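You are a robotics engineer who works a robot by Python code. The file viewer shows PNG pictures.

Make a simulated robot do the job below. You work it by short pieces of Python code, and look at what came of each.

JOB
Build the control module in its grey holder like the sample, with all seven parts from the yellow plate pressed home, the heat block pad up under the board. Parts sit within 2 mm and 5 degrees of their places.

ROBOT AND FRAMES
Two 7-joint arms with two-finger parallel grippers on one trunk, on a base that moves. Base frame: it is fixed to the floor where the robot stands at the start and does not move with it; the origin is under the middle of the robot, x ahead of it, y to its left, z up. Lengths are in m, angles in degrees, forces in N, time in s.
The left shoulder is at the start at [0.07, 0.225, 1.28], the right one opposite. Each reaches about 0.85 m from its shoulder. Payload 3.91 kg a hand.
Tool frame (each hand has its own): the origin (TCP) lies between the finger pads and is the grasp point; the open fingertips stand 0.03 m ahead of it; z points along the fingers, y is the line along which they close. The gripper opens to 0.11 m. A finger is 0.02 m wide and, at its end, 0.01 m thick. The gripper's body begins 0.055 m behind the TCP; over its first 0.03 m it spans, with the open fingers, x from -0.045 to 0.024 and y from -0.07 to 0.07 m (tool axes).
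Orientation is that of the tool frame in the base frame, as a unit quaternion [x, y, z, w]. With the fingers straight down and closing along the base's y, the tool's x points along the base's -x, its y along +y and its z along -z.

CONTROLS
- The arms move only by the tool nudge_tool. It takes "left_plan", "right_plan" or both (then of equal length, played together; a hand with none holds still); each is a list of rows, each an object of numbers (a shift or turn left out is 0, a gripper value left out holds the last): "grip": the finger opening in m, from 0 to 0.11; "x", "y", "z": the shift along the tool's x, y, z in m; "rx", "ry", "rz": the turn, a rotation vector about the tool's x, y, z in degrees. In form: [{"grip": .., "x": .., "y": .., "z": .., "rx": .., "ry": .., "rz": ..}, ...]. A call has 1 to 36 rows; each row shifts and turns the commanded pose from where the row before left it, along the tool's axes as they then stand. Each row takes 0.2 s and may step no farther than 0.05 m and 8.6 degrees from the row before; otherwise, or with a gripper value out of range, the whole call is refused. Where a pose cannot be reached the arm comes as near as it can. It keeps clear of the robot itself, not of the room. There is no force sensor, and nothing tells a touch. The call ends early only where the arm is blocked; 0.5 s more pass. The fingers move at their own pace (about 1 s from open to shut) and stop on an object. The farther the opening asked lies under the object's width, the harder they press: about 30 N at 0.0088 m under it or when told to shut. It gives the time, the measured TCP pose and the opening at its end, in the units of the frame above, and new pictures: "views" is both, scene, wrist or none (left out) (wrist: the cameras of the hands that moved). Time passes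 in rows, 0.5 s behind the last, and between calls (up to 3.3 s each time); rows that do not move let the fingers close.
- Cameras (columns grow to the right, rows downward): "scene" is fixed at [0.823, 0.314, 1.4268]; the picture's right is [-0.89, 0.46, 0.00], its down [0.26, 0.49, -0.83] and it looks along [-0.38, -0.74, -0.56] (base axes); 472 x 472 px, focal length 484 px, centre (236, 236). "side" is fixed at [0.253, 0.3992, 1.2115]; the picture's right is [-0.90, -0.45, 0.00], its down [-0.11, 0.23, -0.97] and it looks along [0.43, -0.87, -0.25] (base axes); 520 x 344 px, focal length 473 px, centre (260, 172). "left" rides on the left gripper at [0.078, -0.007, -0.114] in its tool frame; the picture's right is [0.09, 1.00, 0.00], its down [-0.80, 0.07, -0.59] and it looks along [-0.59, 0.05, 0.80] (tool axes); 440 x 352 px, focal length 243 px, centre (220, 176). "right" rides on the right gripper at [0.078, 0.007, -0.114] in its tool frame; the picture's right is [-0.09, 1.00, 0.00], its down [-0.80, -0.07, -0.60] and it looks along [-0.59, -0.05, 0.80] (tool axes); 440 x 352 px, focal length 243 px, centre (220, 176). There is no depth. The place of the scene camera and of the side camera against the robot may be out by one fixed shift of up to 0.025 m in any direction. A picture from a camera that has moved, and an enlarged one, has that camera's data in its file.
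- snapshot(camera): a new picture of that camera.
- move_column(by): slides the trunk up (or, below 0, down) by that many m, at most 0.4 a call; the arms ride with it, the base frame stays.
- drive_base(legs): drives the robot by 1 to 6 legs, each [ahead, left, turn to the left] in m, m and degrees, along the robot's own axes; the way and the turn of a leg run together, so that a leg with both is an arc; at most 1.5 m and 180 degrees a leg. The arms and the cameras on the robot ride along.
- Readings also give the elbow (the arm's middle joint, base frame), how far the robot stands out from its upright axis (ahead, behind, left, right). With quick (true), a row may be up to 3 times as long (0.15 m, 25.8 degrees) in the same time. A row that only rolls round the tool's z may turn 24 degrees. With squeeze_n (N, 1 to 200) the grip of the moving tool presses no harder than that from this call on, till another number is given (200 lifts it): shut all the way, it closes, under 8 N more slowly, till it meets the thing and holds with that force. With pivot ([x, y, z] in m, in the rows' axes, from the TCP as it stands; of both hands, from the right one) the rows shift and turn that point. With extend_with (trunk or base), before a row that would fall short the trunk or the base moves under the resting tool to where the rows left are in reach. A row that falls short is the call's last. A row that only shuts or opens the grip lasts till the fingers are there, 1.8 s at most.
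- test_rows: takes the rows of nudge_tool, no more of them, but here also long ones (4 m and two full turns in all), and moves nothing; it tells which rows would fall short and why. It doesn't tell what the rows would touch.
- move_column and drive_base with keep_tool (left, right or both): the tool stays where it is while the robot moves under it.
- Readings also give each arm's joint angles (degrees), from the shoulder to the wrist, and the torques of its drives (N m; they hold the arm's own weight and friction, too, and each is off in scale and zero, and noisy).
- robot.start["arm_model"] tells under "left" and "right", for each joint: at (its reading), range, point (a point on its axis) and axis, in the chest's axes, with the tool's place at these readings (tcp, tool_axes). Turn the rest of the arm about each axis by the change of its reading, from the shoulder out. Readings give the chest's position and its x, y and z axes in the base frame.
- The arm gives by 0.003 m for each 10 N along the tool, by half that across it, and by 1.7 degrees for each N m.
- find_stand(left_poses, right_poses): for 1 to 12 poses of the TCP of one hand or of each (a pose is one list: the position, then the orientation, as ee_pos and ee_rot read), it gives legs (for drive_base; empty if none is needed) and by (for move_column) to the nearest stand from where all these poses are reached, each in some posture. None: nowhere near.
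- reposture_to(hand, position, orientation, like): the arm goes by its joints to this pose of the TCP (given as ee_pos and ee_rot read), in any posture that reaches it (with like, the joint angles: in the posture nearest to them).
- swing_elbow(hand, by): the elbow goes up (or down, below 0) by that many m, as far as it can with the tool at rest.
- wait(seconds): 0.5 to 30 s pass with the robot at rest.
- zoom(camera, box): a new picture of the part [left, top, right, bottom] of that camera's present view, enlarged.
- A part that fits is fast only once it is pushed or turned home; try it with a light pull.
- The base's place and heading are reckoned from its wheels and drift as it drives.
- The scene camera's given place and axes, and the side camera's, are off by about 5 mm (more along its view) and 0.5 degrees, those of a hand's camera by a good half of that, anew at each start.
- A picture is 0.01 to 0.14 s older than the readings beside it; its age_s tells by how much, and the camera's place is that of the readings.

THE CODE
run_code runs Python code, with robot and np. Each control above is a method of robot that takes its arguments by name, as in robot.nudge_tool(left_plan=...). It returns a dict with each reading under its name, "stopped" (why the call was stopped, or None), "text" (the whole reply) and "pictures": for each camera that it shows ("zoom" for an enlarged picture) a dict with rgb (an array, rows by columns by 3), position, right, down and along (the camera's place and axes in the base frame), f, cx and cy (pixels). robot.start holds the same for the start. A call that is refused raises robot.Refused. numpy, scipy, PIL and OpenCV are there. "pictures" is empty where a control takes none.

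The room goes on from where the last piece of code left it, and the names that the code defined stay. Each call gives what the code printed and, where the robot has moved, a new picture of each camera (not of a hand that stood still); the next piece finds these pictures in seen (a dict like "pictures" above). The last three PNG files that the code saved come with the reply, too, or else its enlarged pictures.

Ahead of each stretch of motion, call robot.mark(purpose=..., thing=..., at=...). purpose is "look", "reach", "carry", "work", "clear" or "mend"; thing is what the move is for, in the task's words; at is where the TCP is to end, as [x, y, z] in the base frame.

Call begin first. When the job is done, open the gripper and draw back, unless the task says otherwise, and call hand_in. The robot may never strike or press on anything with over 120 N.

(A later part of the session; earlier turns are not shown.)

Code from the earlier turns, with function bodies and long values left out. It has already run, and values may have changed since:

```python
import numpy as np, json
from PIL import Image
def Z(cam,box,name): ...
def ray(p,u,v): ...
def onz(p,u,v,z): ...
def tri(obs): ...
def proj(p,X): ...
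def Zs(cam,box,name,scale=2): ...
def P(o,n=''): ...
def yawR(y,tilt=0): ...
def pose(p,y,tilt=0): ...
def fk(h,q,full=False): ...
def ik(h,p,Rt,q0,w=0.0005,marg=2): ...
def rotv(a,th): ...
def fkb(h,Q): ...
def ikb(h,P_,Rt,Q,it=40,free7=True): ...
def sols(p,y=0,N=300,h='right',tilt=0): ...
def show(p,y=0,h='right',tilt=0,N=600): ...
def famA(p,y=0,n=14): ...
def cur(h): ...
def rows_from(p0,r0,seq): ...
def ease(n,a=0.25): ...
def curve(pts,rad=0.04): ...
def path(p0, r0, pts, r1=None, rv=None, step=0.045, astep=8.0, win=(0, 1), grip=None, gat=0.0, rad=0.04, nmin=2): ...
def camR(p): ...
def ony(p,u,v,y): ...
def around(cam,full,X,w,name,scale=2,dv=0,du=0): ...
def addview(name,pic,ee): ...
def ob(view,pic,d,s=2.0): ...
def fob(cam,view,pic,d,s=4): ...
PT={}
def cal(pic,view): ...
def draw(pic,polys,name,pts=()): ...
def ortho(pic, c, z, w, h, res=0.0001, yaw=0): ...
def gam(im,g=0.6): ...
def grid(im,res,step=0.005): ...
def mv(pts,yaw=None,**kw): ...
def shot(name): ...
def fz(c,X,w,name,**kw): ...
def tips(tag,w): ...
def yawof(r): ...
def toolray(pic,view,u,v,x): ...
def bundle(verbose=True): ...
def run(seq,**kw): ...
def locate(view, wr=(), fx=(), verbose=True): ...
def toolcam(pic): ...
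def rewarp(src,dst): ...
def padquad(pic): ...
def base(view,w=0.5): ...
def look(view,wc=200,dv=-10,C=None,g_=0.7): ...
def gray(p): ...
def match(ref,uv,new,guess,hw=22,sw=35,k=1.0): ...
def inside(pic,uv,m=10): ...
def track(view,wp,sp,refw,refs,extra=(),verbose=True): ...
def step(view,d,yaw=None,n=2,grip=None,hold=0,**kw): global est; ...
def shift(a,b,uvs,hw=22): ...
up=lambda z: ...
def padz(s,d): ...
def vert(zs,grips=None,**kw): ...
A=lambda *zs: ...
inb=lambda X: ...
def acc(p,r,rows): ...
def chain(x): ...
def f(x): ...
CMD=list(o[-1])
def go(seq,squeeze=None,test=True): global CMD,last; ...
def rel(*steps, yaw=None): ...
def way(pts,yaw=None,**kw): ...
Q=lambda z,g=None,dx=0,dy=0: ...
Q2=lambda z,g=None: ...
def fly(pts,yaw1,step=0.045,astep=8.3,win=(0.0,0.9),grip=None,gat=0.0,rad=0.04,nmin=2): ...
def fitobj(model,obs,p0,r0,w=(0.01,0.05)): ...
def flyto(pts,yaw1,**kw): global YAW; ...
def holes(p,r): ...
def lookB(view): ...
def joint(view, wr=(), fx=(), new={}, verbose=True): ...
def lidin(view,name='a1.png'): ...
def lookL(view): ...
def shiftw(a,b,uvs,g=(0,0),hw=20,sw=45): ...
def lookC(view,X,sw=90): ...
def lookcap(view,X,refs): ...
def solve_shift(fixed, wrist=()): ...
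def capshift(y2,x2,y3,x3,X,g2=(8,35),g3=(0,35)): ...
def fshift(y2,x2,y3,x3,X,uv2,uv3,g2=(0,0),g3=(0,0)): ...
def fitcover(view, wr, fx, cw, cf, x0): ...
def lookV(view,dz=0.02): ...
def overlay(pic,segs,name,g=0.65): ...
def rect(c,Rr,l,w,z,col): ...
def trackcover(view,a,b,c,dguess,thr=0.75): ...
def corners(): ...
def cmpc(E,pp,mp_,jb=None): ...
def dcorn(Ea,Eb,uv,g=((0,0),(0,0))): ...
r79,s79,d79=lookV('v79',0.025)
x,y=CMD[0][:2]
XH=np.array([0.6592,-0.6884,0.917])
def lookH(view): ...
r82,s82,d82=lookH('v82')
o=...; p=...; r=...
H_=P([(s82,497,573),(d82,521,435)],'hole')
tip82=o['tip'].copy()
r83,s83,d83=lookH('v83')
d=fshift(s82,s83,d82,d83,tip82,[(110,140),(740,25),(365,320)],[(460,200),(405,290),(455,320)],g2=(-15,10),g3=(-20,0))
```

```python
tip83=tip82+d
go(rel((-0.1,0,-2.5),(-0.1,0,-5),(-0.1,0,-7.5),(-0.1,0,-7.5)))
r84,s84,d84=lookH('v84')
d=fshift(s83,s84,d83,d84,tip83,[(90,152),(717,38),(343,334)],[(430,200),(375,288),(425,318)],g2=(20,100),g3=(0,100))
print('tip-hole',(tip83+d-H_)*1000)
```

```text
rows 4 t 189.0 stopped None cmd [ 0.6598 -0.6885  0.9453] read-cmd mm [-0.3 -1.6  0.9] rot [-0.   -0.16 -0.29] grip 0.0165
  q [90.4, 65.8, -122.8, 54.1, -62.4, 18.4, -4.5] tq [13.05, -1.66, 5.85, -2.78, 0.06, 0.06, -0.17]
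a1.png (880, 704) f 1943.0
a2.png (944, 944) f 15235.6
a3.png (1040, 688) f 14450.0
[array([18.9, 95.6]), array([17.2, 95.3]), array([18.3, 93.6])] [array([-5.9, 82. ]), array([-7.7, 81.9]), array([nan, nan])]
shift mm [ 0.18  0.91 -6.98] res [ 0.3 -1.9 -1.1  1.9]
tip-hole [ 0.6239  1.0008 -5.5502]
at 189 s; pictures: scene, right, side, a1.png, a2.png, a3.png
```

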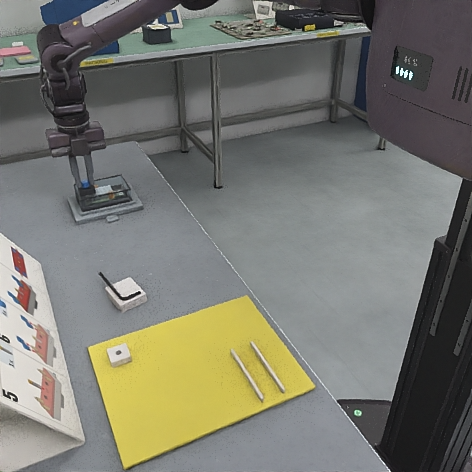

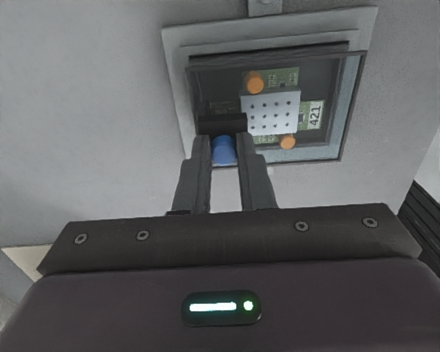

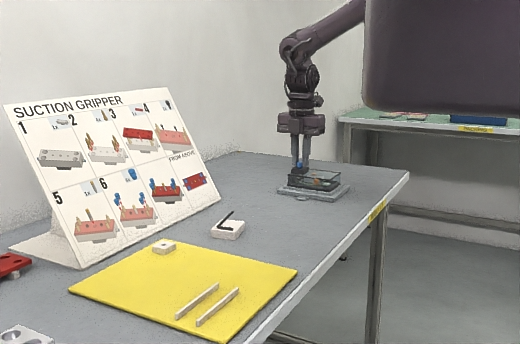

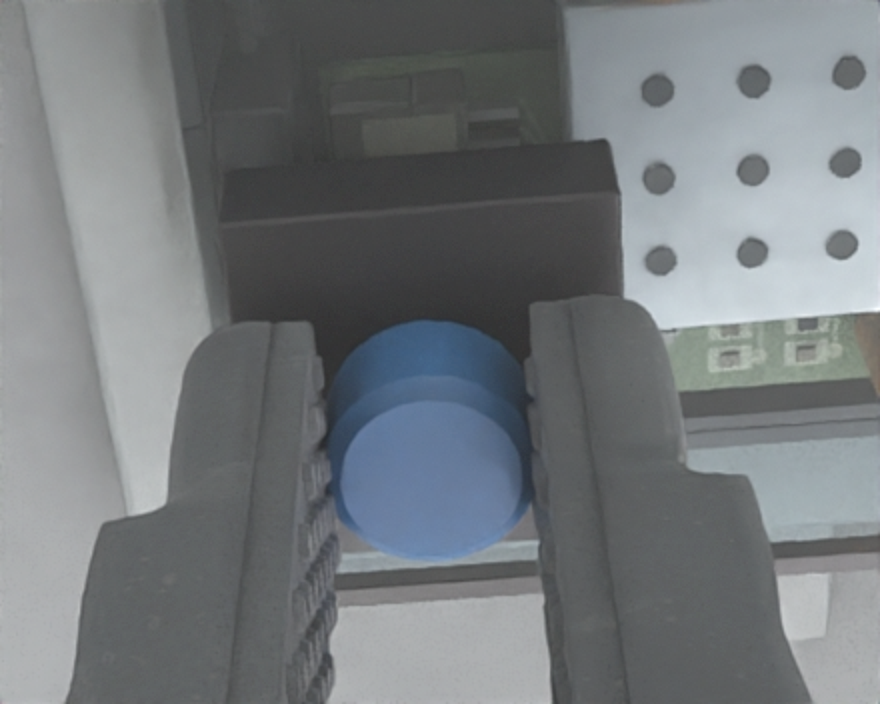

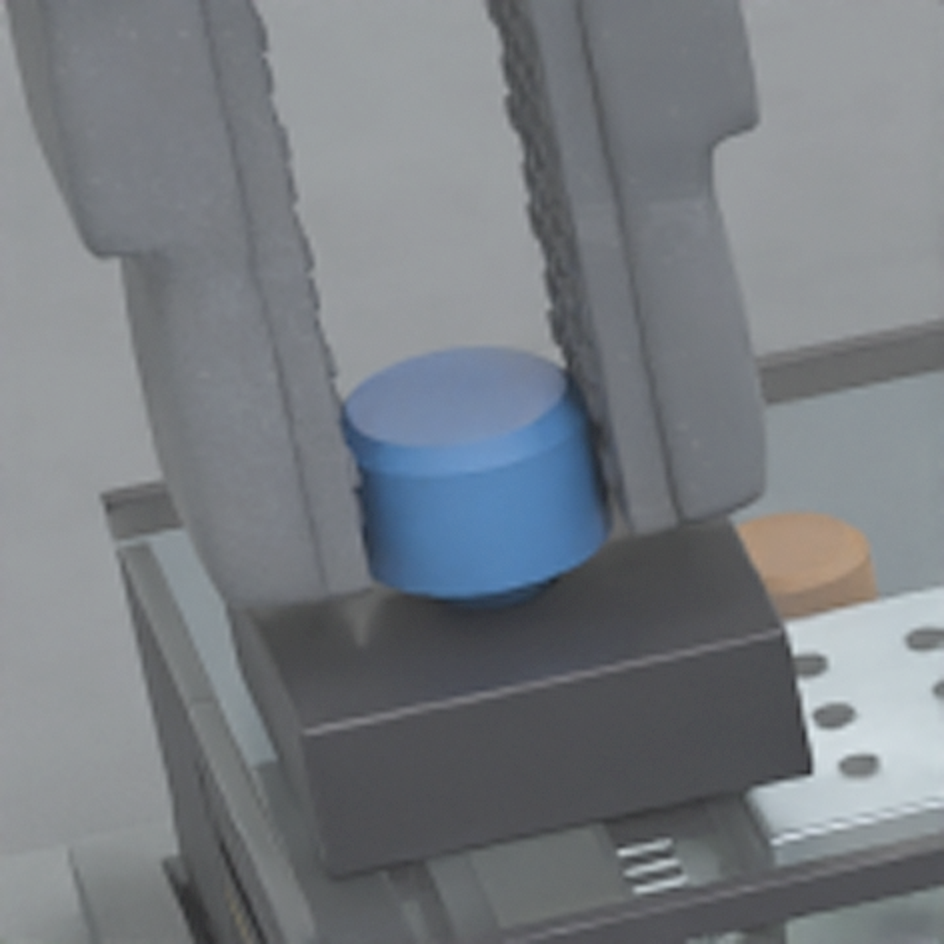

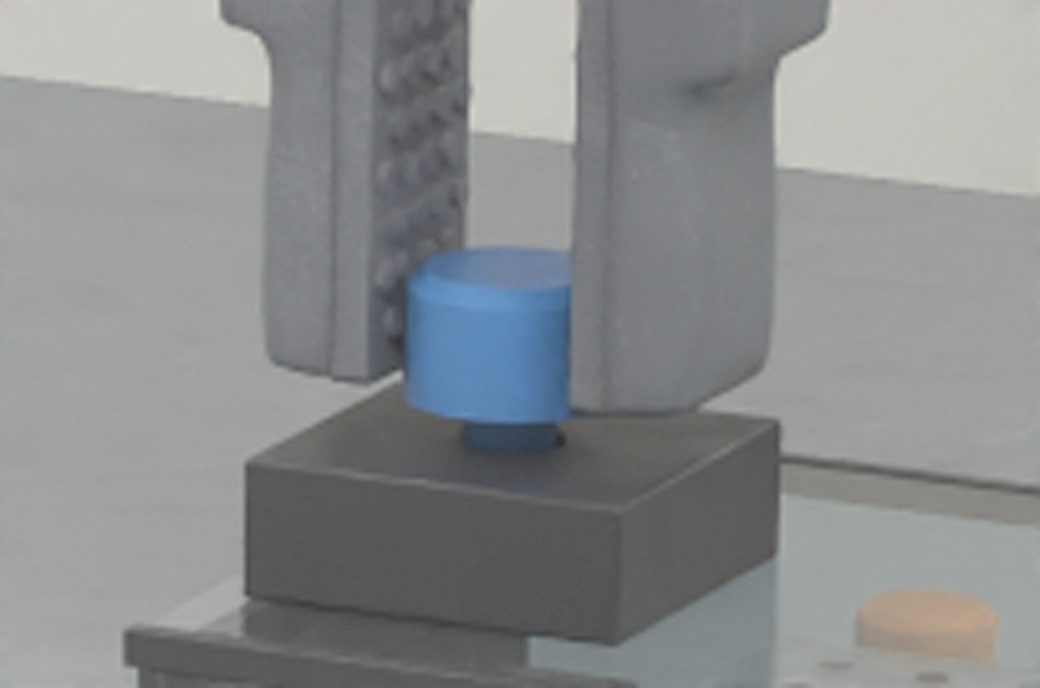

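```python
tip84=tip83+d
robot.mark(purpose='work',thing='blue button',at=[0.6592,-0.6892,0.941])
go(rel((-0.2,-0.4,-4),(-0.2,-0.4,-8),(-0.2,-0.4,-12),(-0.2,-0.4,-15.5),(-0.2,-0.4,-15.5),(-0.2,-0.4,-15.5)))
r85,s85,d85=lookH('v85')
print('button',shiftw(d84,d85,[(425,280)],g=(0,42),hw=18,sw=25),'finger',shiftw(d84,d85,[(715,85),(250,25)],g=(0,48),hw=20,sw=25),'boss',shiftw(d84,d85,[(250,468),(775,425)],hw=18,sw=15))
```

```text
rows 6 t 190.3 stopped None cmd [ 0.6596 -0.6889  0.9298] read-cmd mm [ 0.  -1.3 11.6] rot [-0.41 -0.4  -0.45] grip 0.0167
  q [88.5, 64.7, -122.5, 52.3, -61.1, 19.1, -4.2] tq [5.95, -2.85, 2.13, 0.53, 0.24, 0.58, -0.16]
a1.png (880, 704) f 1943.0
a2.png (944, 944) f 15235.6
a3.png (1040, 688) f 14450.0
button [array([ 0.6, 45.7])] finger [array([-2.3, 61.8]), array([-1.2, 57.1])] boss [array([-4.8,  5.2]), array([-5.1,  5.7])]
at 190 s; pictures: scene, right, side, a1.png, a2.png, a3.png
```

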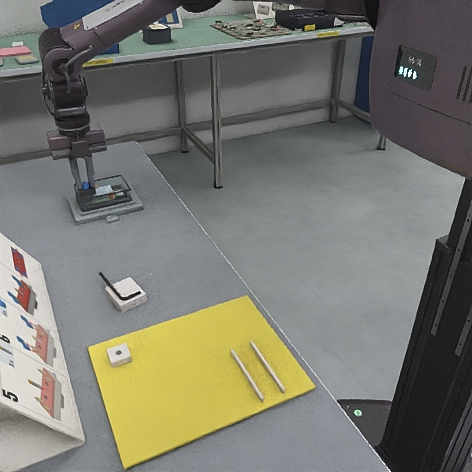

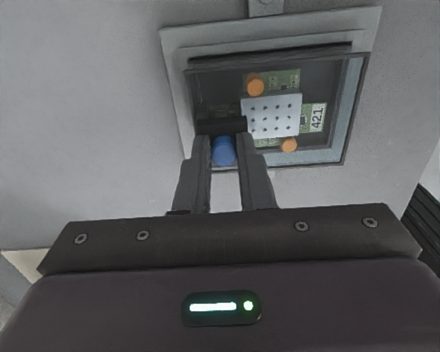

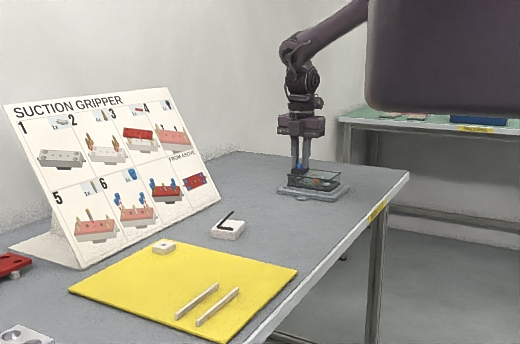

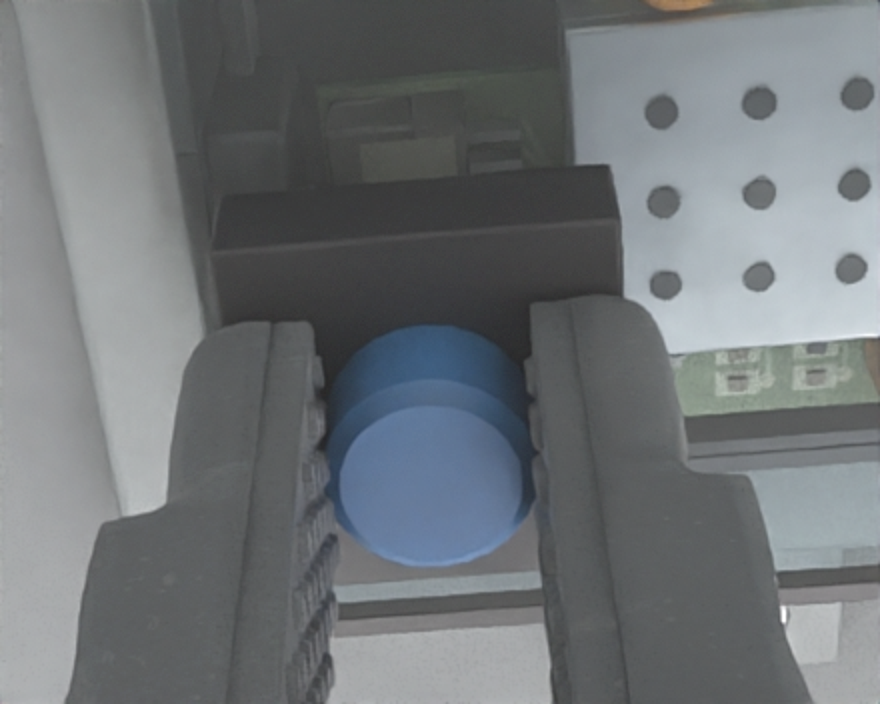

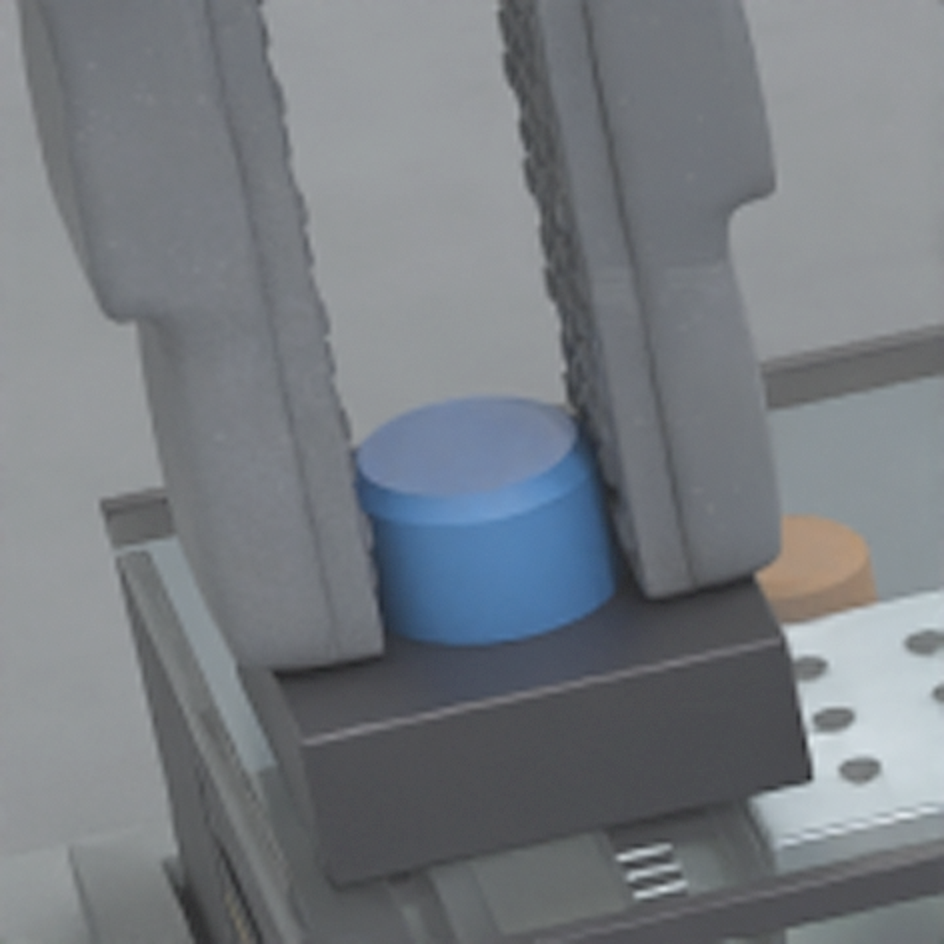

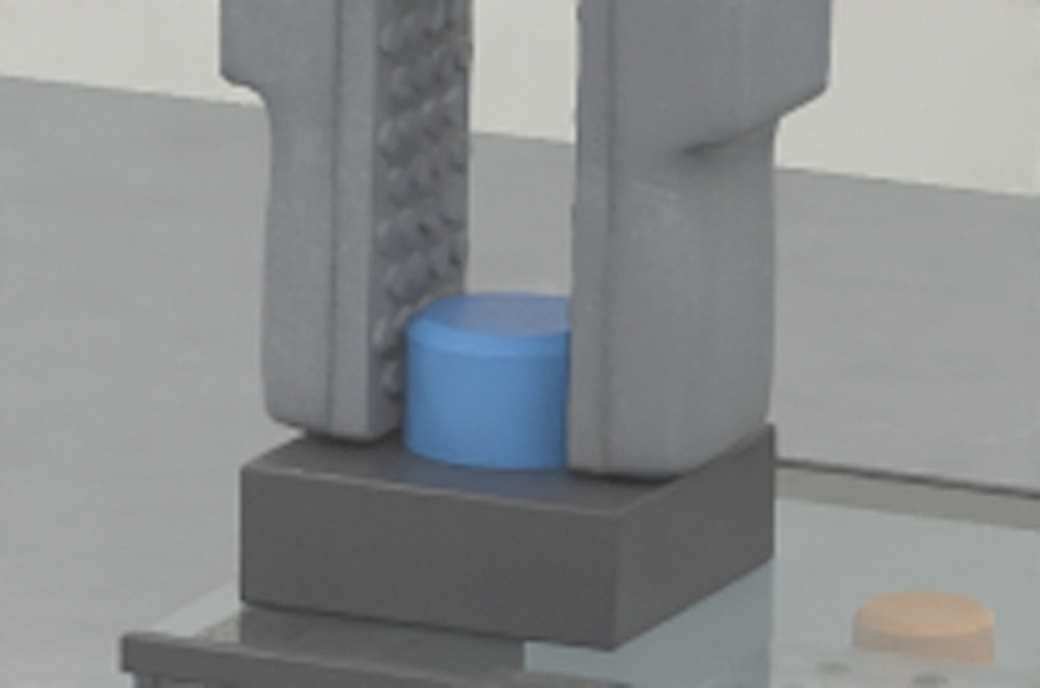

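```python
go(rel((0,0,4),(0,0,9),(0,0,12),(0,0,14),(0,0,14)))
r86,s86,d86=lookH('v86')
print('button',shiftw(d85,d86,[(425,325)],g=(0,-35),hw=18,sw=30),'boss/cap',shiftw(d85,d86,[(248,472),(615,640),(870,605),(130,650)],g=(0,-20),hw=18,sw=35))
```

```text
rows 5 t 191.5 stopped None cmd [ 0.6596 -0.6889  0.9438] read-cmd mm [ 0.  -1.8 -0.7] rot [-0.16  0.   -0.29] grip 0.0167
  q [89.6, 65.5, -122.4, 53.5, -62.2, 18.6, -4.6] tq [13.68, -0.98, 5.9, -2.68, 0.13, -0.13, -0.1]
a1.png (880, 704) f 1943.0
a2.png (944, 944) f 15235.6
a3.png (1040, 688) f 14450.0
button [array([ -4.1, -27.8])] boss/cap [array([ -1.9, -27.9]), array([ -1., -29.]), array([ 0.8, -0.9]), array([ -3.2, -26.9])]
at 191 s; pictures: scene, side, a1.png, a2.png, a3.png
```

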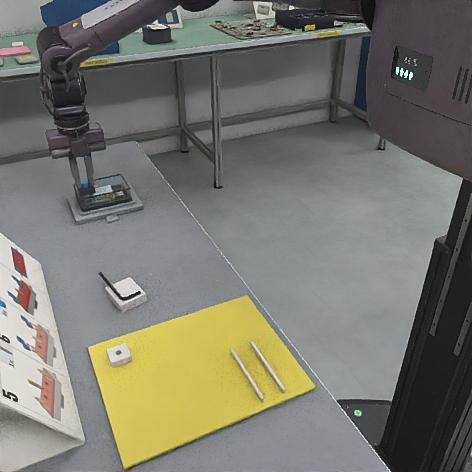

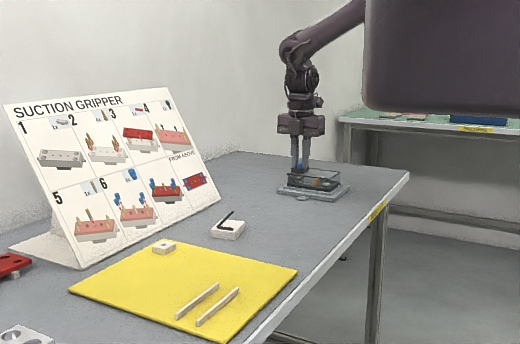

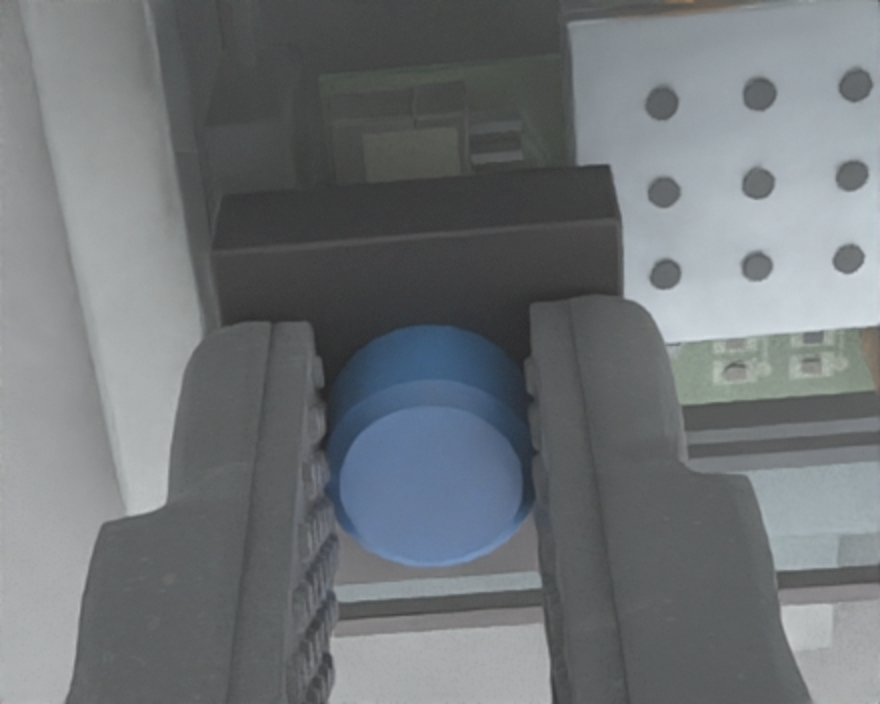

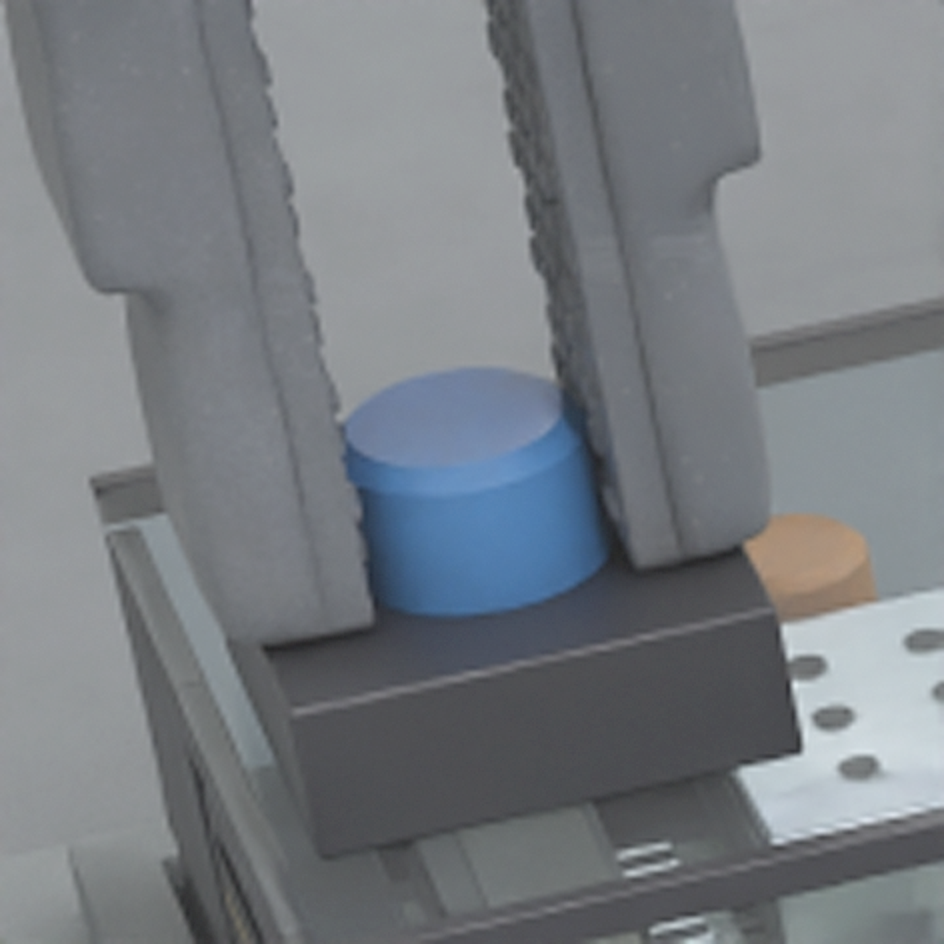

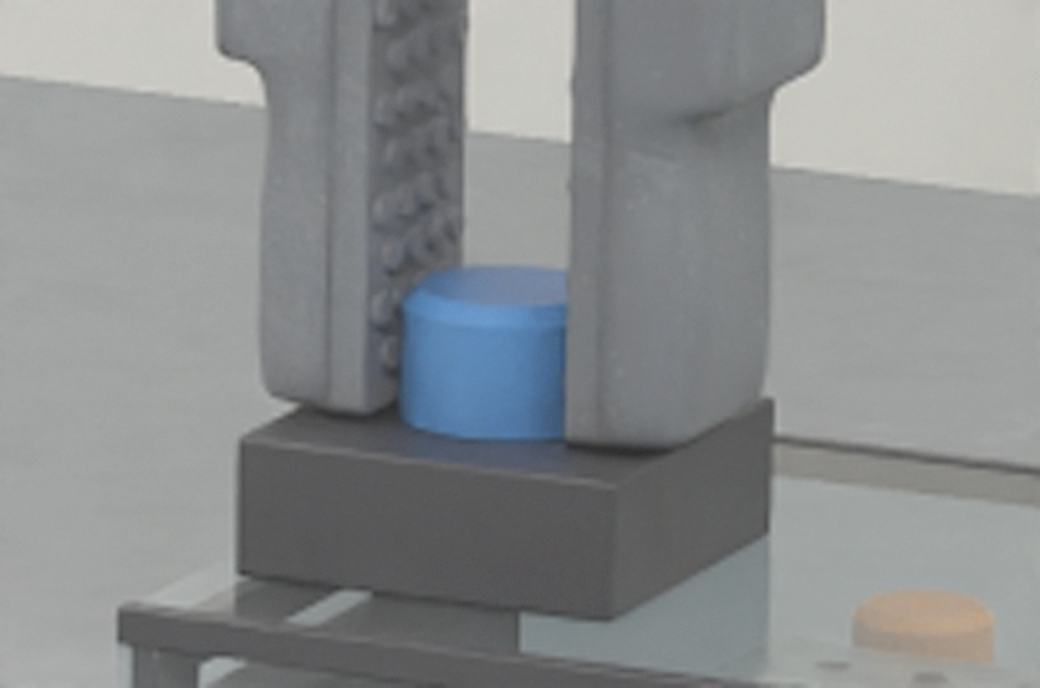

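```python
r87,s87,d87=lookV('v87',0.025)
print('cover',shiftw(d79,d87,[(135,340),(750,420),(908,316),(195,257)],g=(0,-8),hw=14,sw=20),'board',shiftw(d79,d87,[(755,472),(225,450),(548,480)],hw=12,sw=15))
E87=corners()
Image.fromarray(gam(d87['rgb'],0.55)).save('a1.png')
```

```text
a1.png (880, 704) f 712.4
a2.png (944, 944) f 6348.2
a3.png (1040, 688) f 7021.0
cover [array([-5.3, -9.9]), array([ -6.4, -14.4]), array([ -6.1, -12.2]), array([-5.4, -9.5])] board [array([-2. ,  0.3]), array([-3.4,  1.4]), array([-0.8,  2. ])]
a2.png (944, 944) f 15493.8
a3.png (1040, 688) f 15122.2
a2.png (944, 944) f 15493.8
a3.png (1040, 688) f 15122.2
at 191 s; pictures: a2.png, a3.png, a1.png
```

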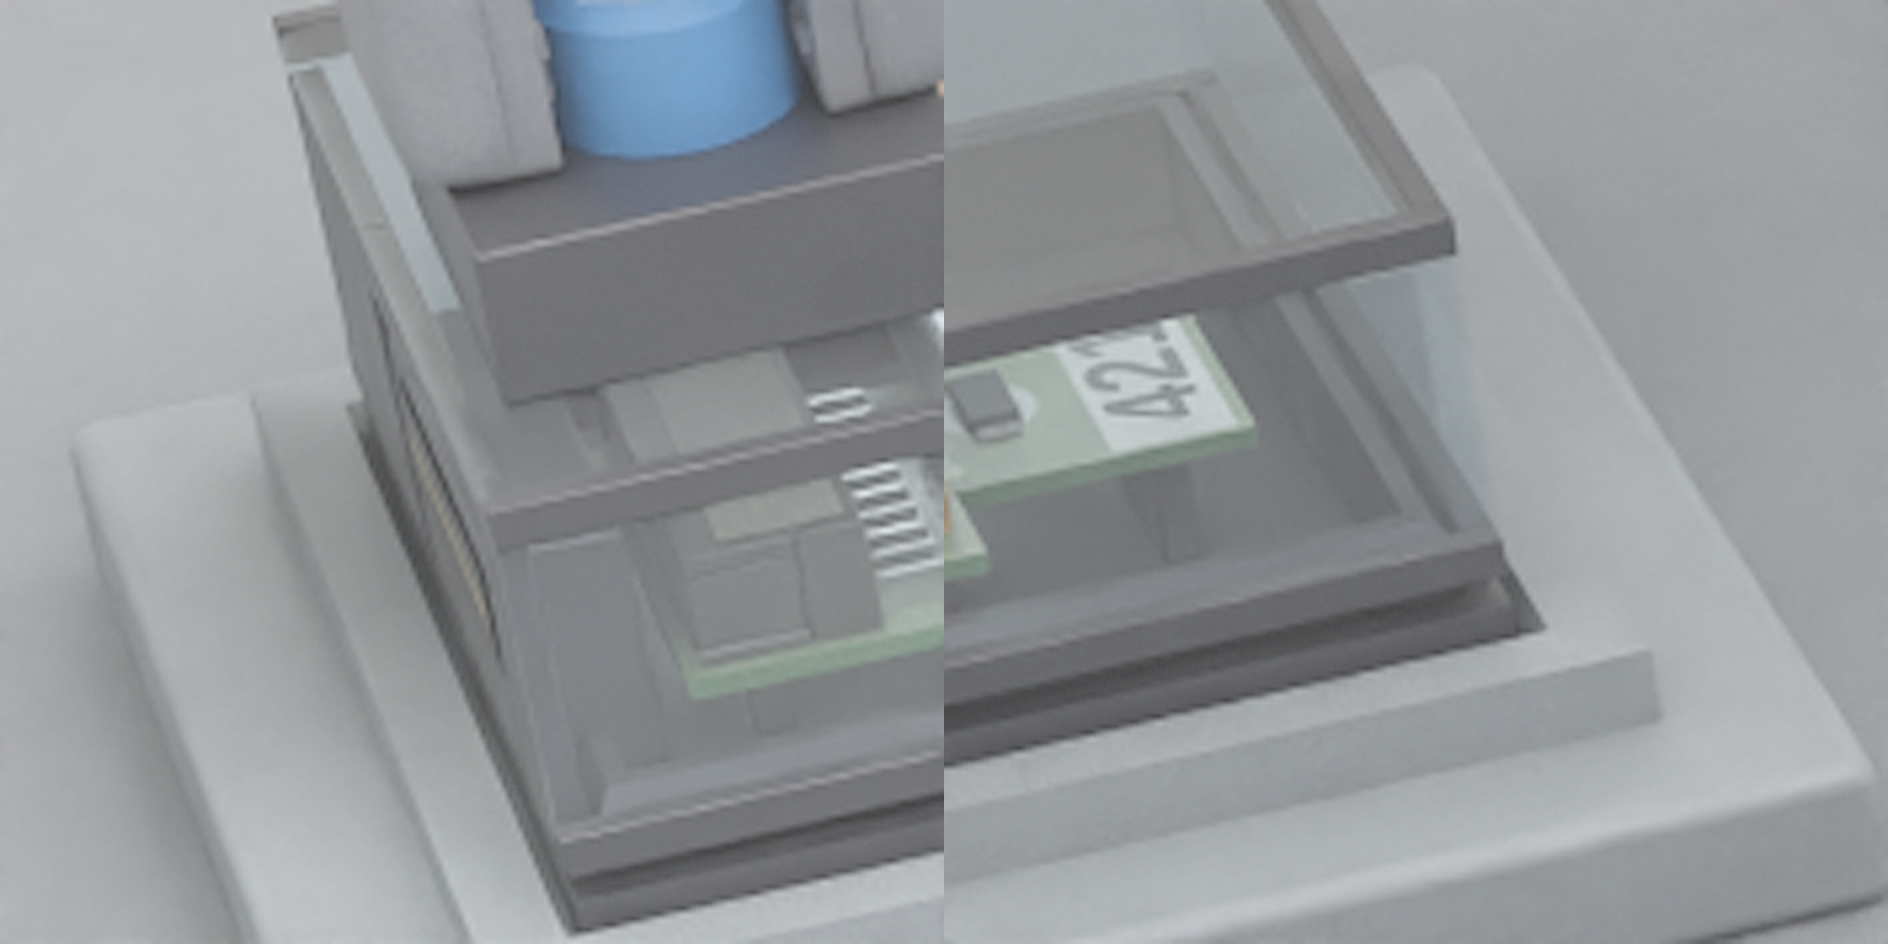

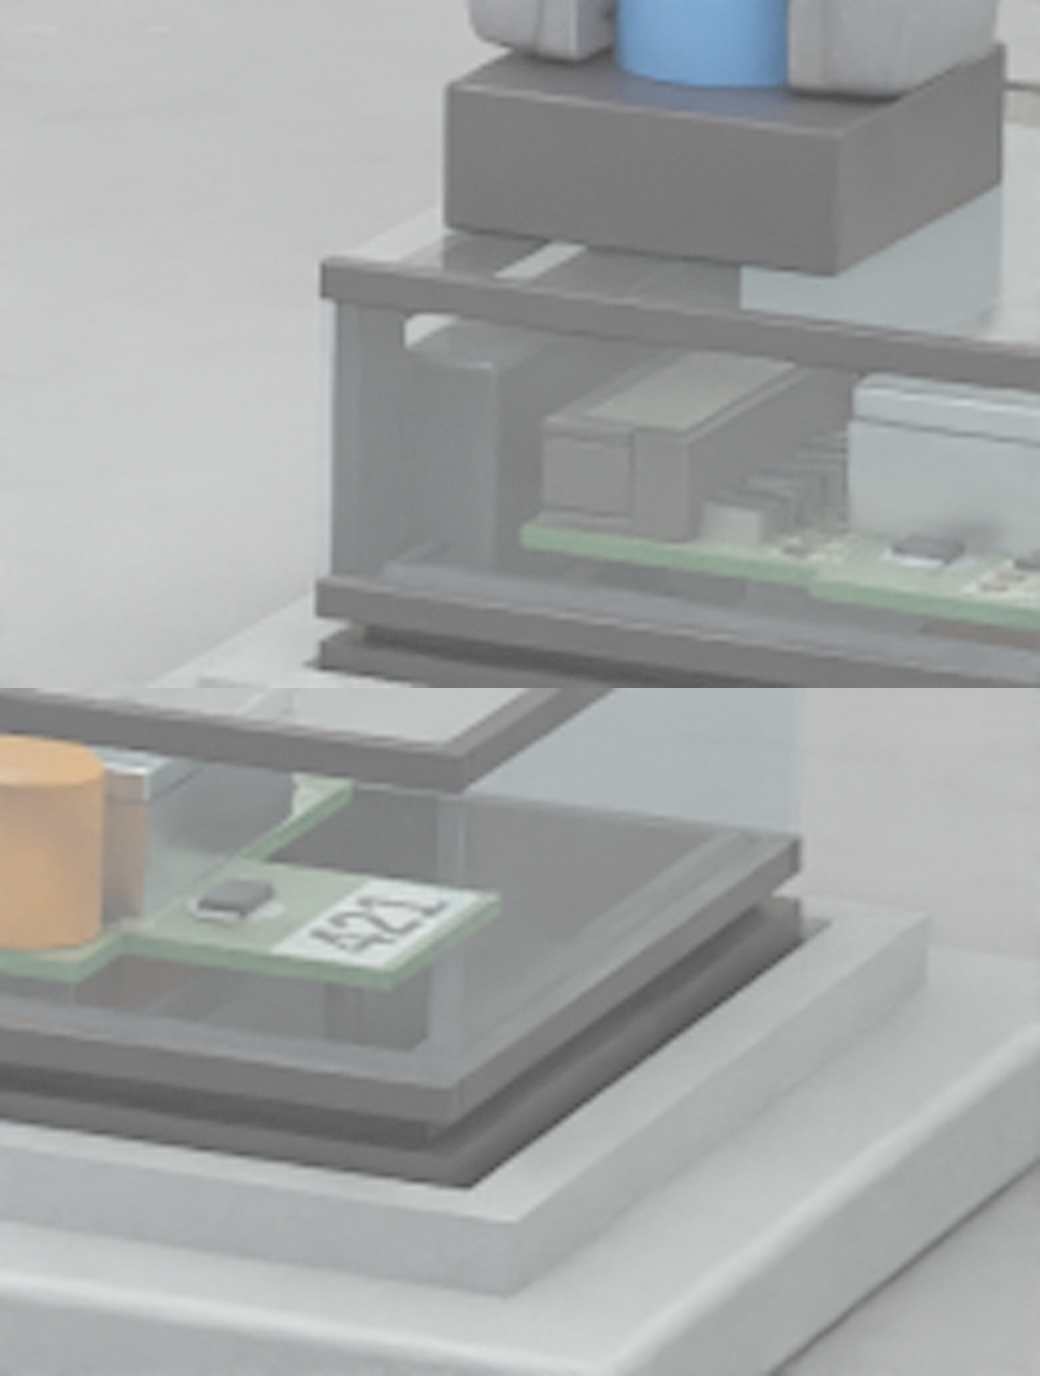

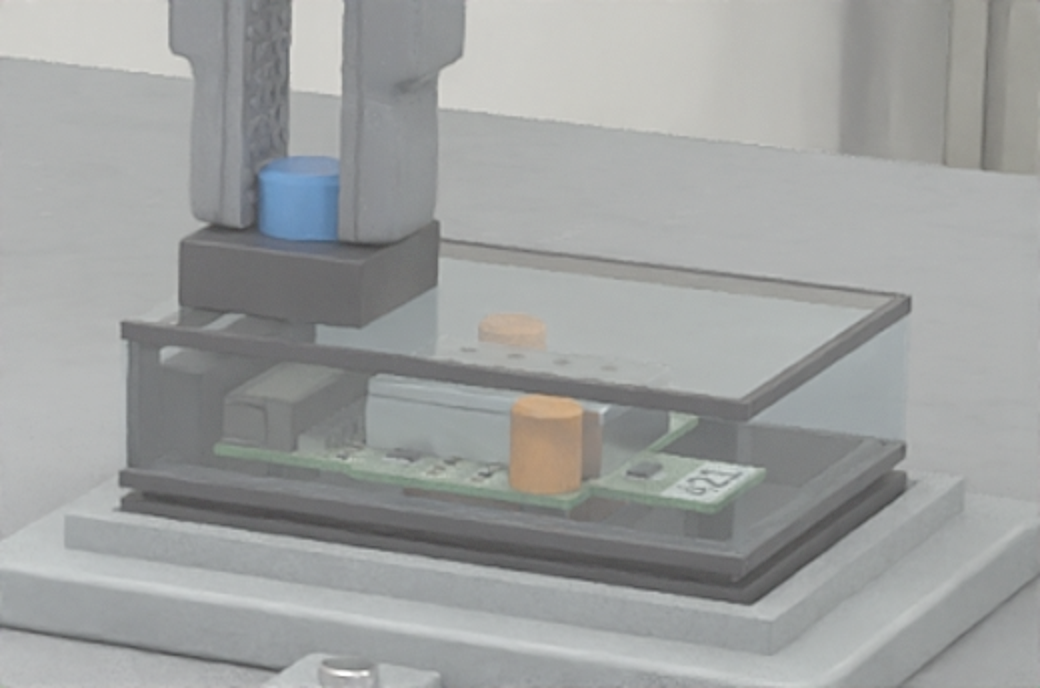

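```python
robot.mark(purpose='mend',thing='clear cover',at=[0.6245,-0.6953,0.911])
go(rel((-0.3,-0.2,-2.6),(-0.3,-0.2,-2.6),(-0.3,-0.2,-2.6,0.028),(-0.3,-0.2,6),(-0.3,-0.2,16)))
r88,s88,d88=lookH('v88')
print('vs before the button: side',shiftw(d83,d88,[(255,468),(620,635),(135,645),(875,610),(985,615)],hw=18,sw=15))
print('scene',shiftw(s83,s88,[(305,735),(800,765),(112,500),(830,712),(858,762)],hw=18,sw=15))
```

```text
rows 5 t 193.2 stopped None cmd [ 0.6593 -0.6891  0.9598] read-cmd mm [-0.9 -1.3  0.2] rot [-0.16  0.   -0.29] grip 0.0275
  q [92.4, 67.1, -121.9, 55.4, -65.0, 17.0, -5.5] tq [12.72, -2.1, 6.05, -2.58, -0.07, -0.06, -0.09]
a1.png (880, 704) f 1943.0
a2.png (944, 944) f 15235.6
a3.png (1040, 688) f 14450.0
vs before the button: side [array([  4.1, -12.4]), array([  5.5, -11.9]), array([  4.7, -11. ]), array([4.1, 2.3]), array([1.9, 2.3])]
scene [array([nan, nan]), array([nan, nan]), array([ -0.9, -12.6]), array([14., -0.]), array([nan, nan])]
at 193 s; pictures: scene, right, side, a1.png, a2.png, a3.png
```

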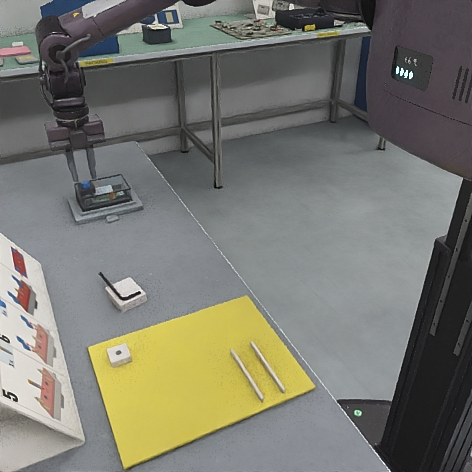

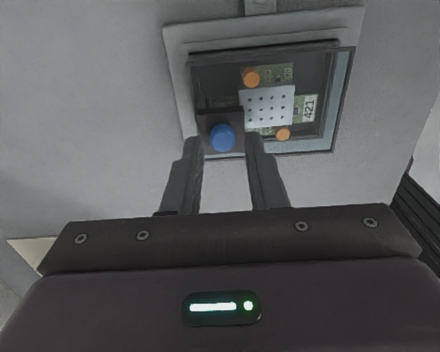

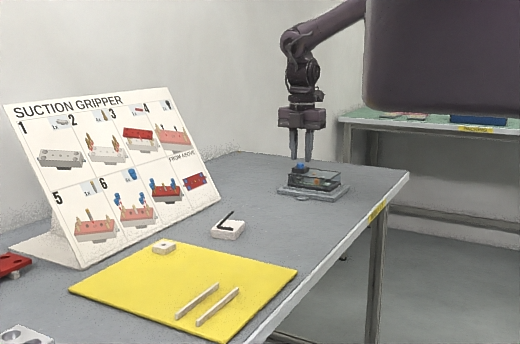

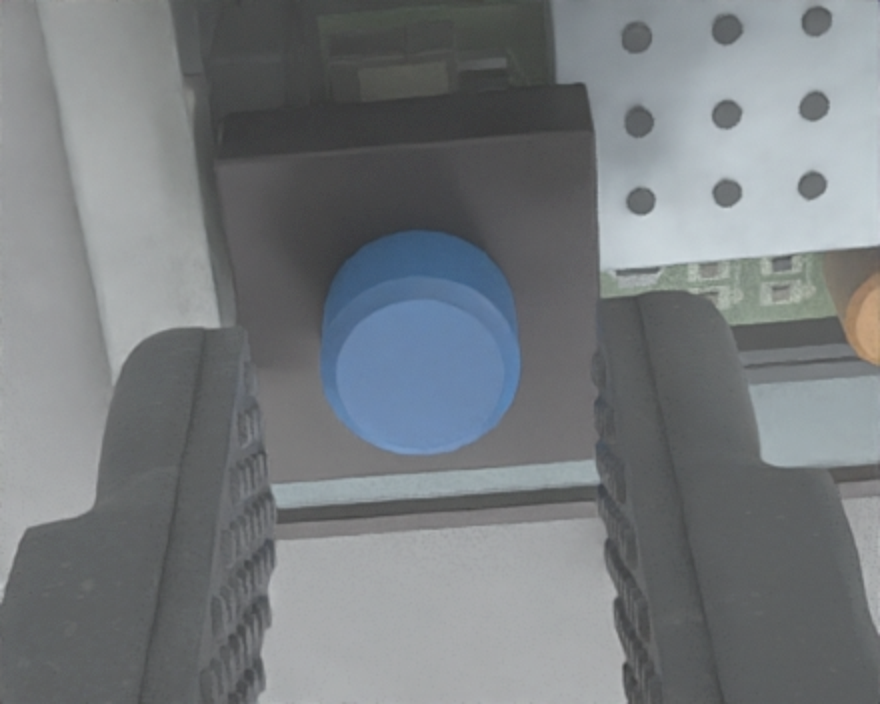

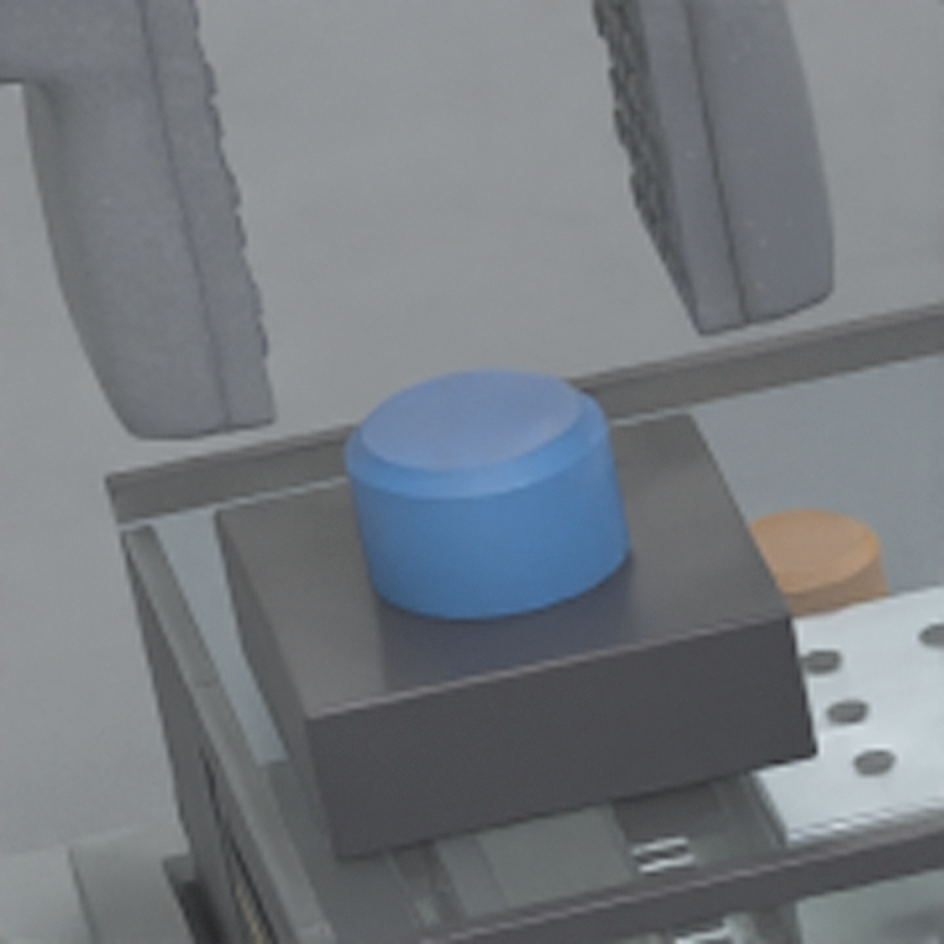

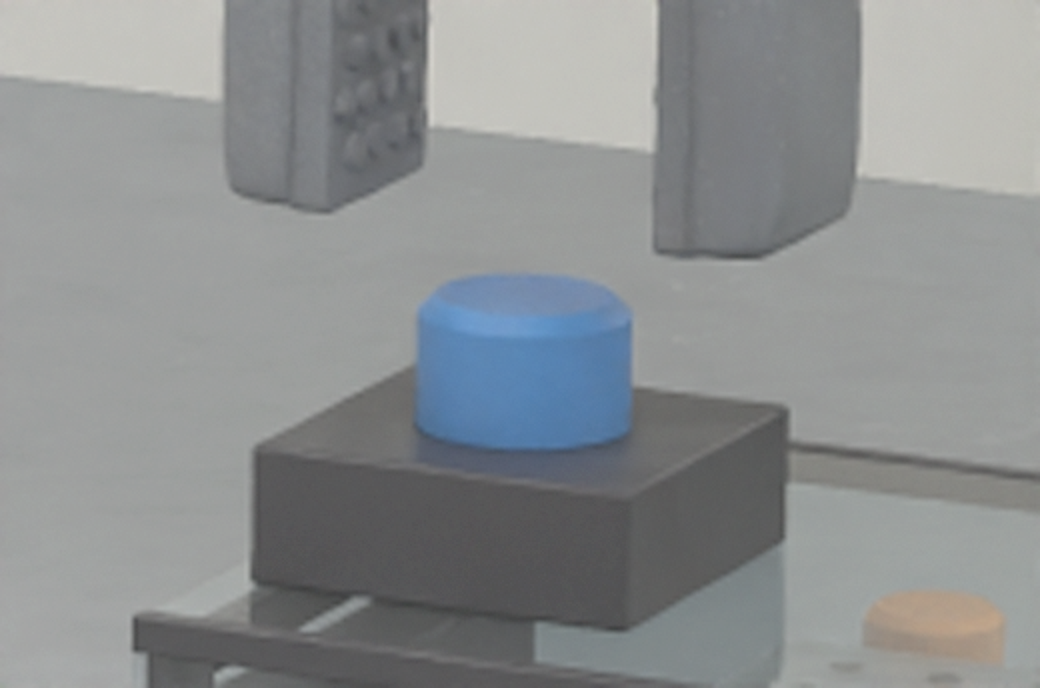

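```python
flyto([(0.6245,-0.6955,0.962),(0.6243,-0.6958,0.9125)],-2.6,grip=0.096,win=(0.0,0.52),tail=[(0,0,0)],rad=0.015)
r89,s89,d89=lookV('v89',0.025)
```

```text
rows 26 t 198.5 stopped None cmd [ 0.6243 -0.6958  0.9125] read-cmd mm [ 1.3 -1.2  1. ] rot [-0.11  0.   -0.15] grip 0.0964
  q [75.0, 70.9, -105.7, 55.6, -61.8, 12.2, 81.2] tq [12.41, 4.01, 5.97, -1.52, -0.07, -0.13, -0.16]
a1.png (880, 704) f 712.4
a2.png (944, 944) f 6348.2
a3.png (1040, 688) f 7021.0
at 199 s; pictures: scene, right, side, a1.png, a2.png, a3.png
```

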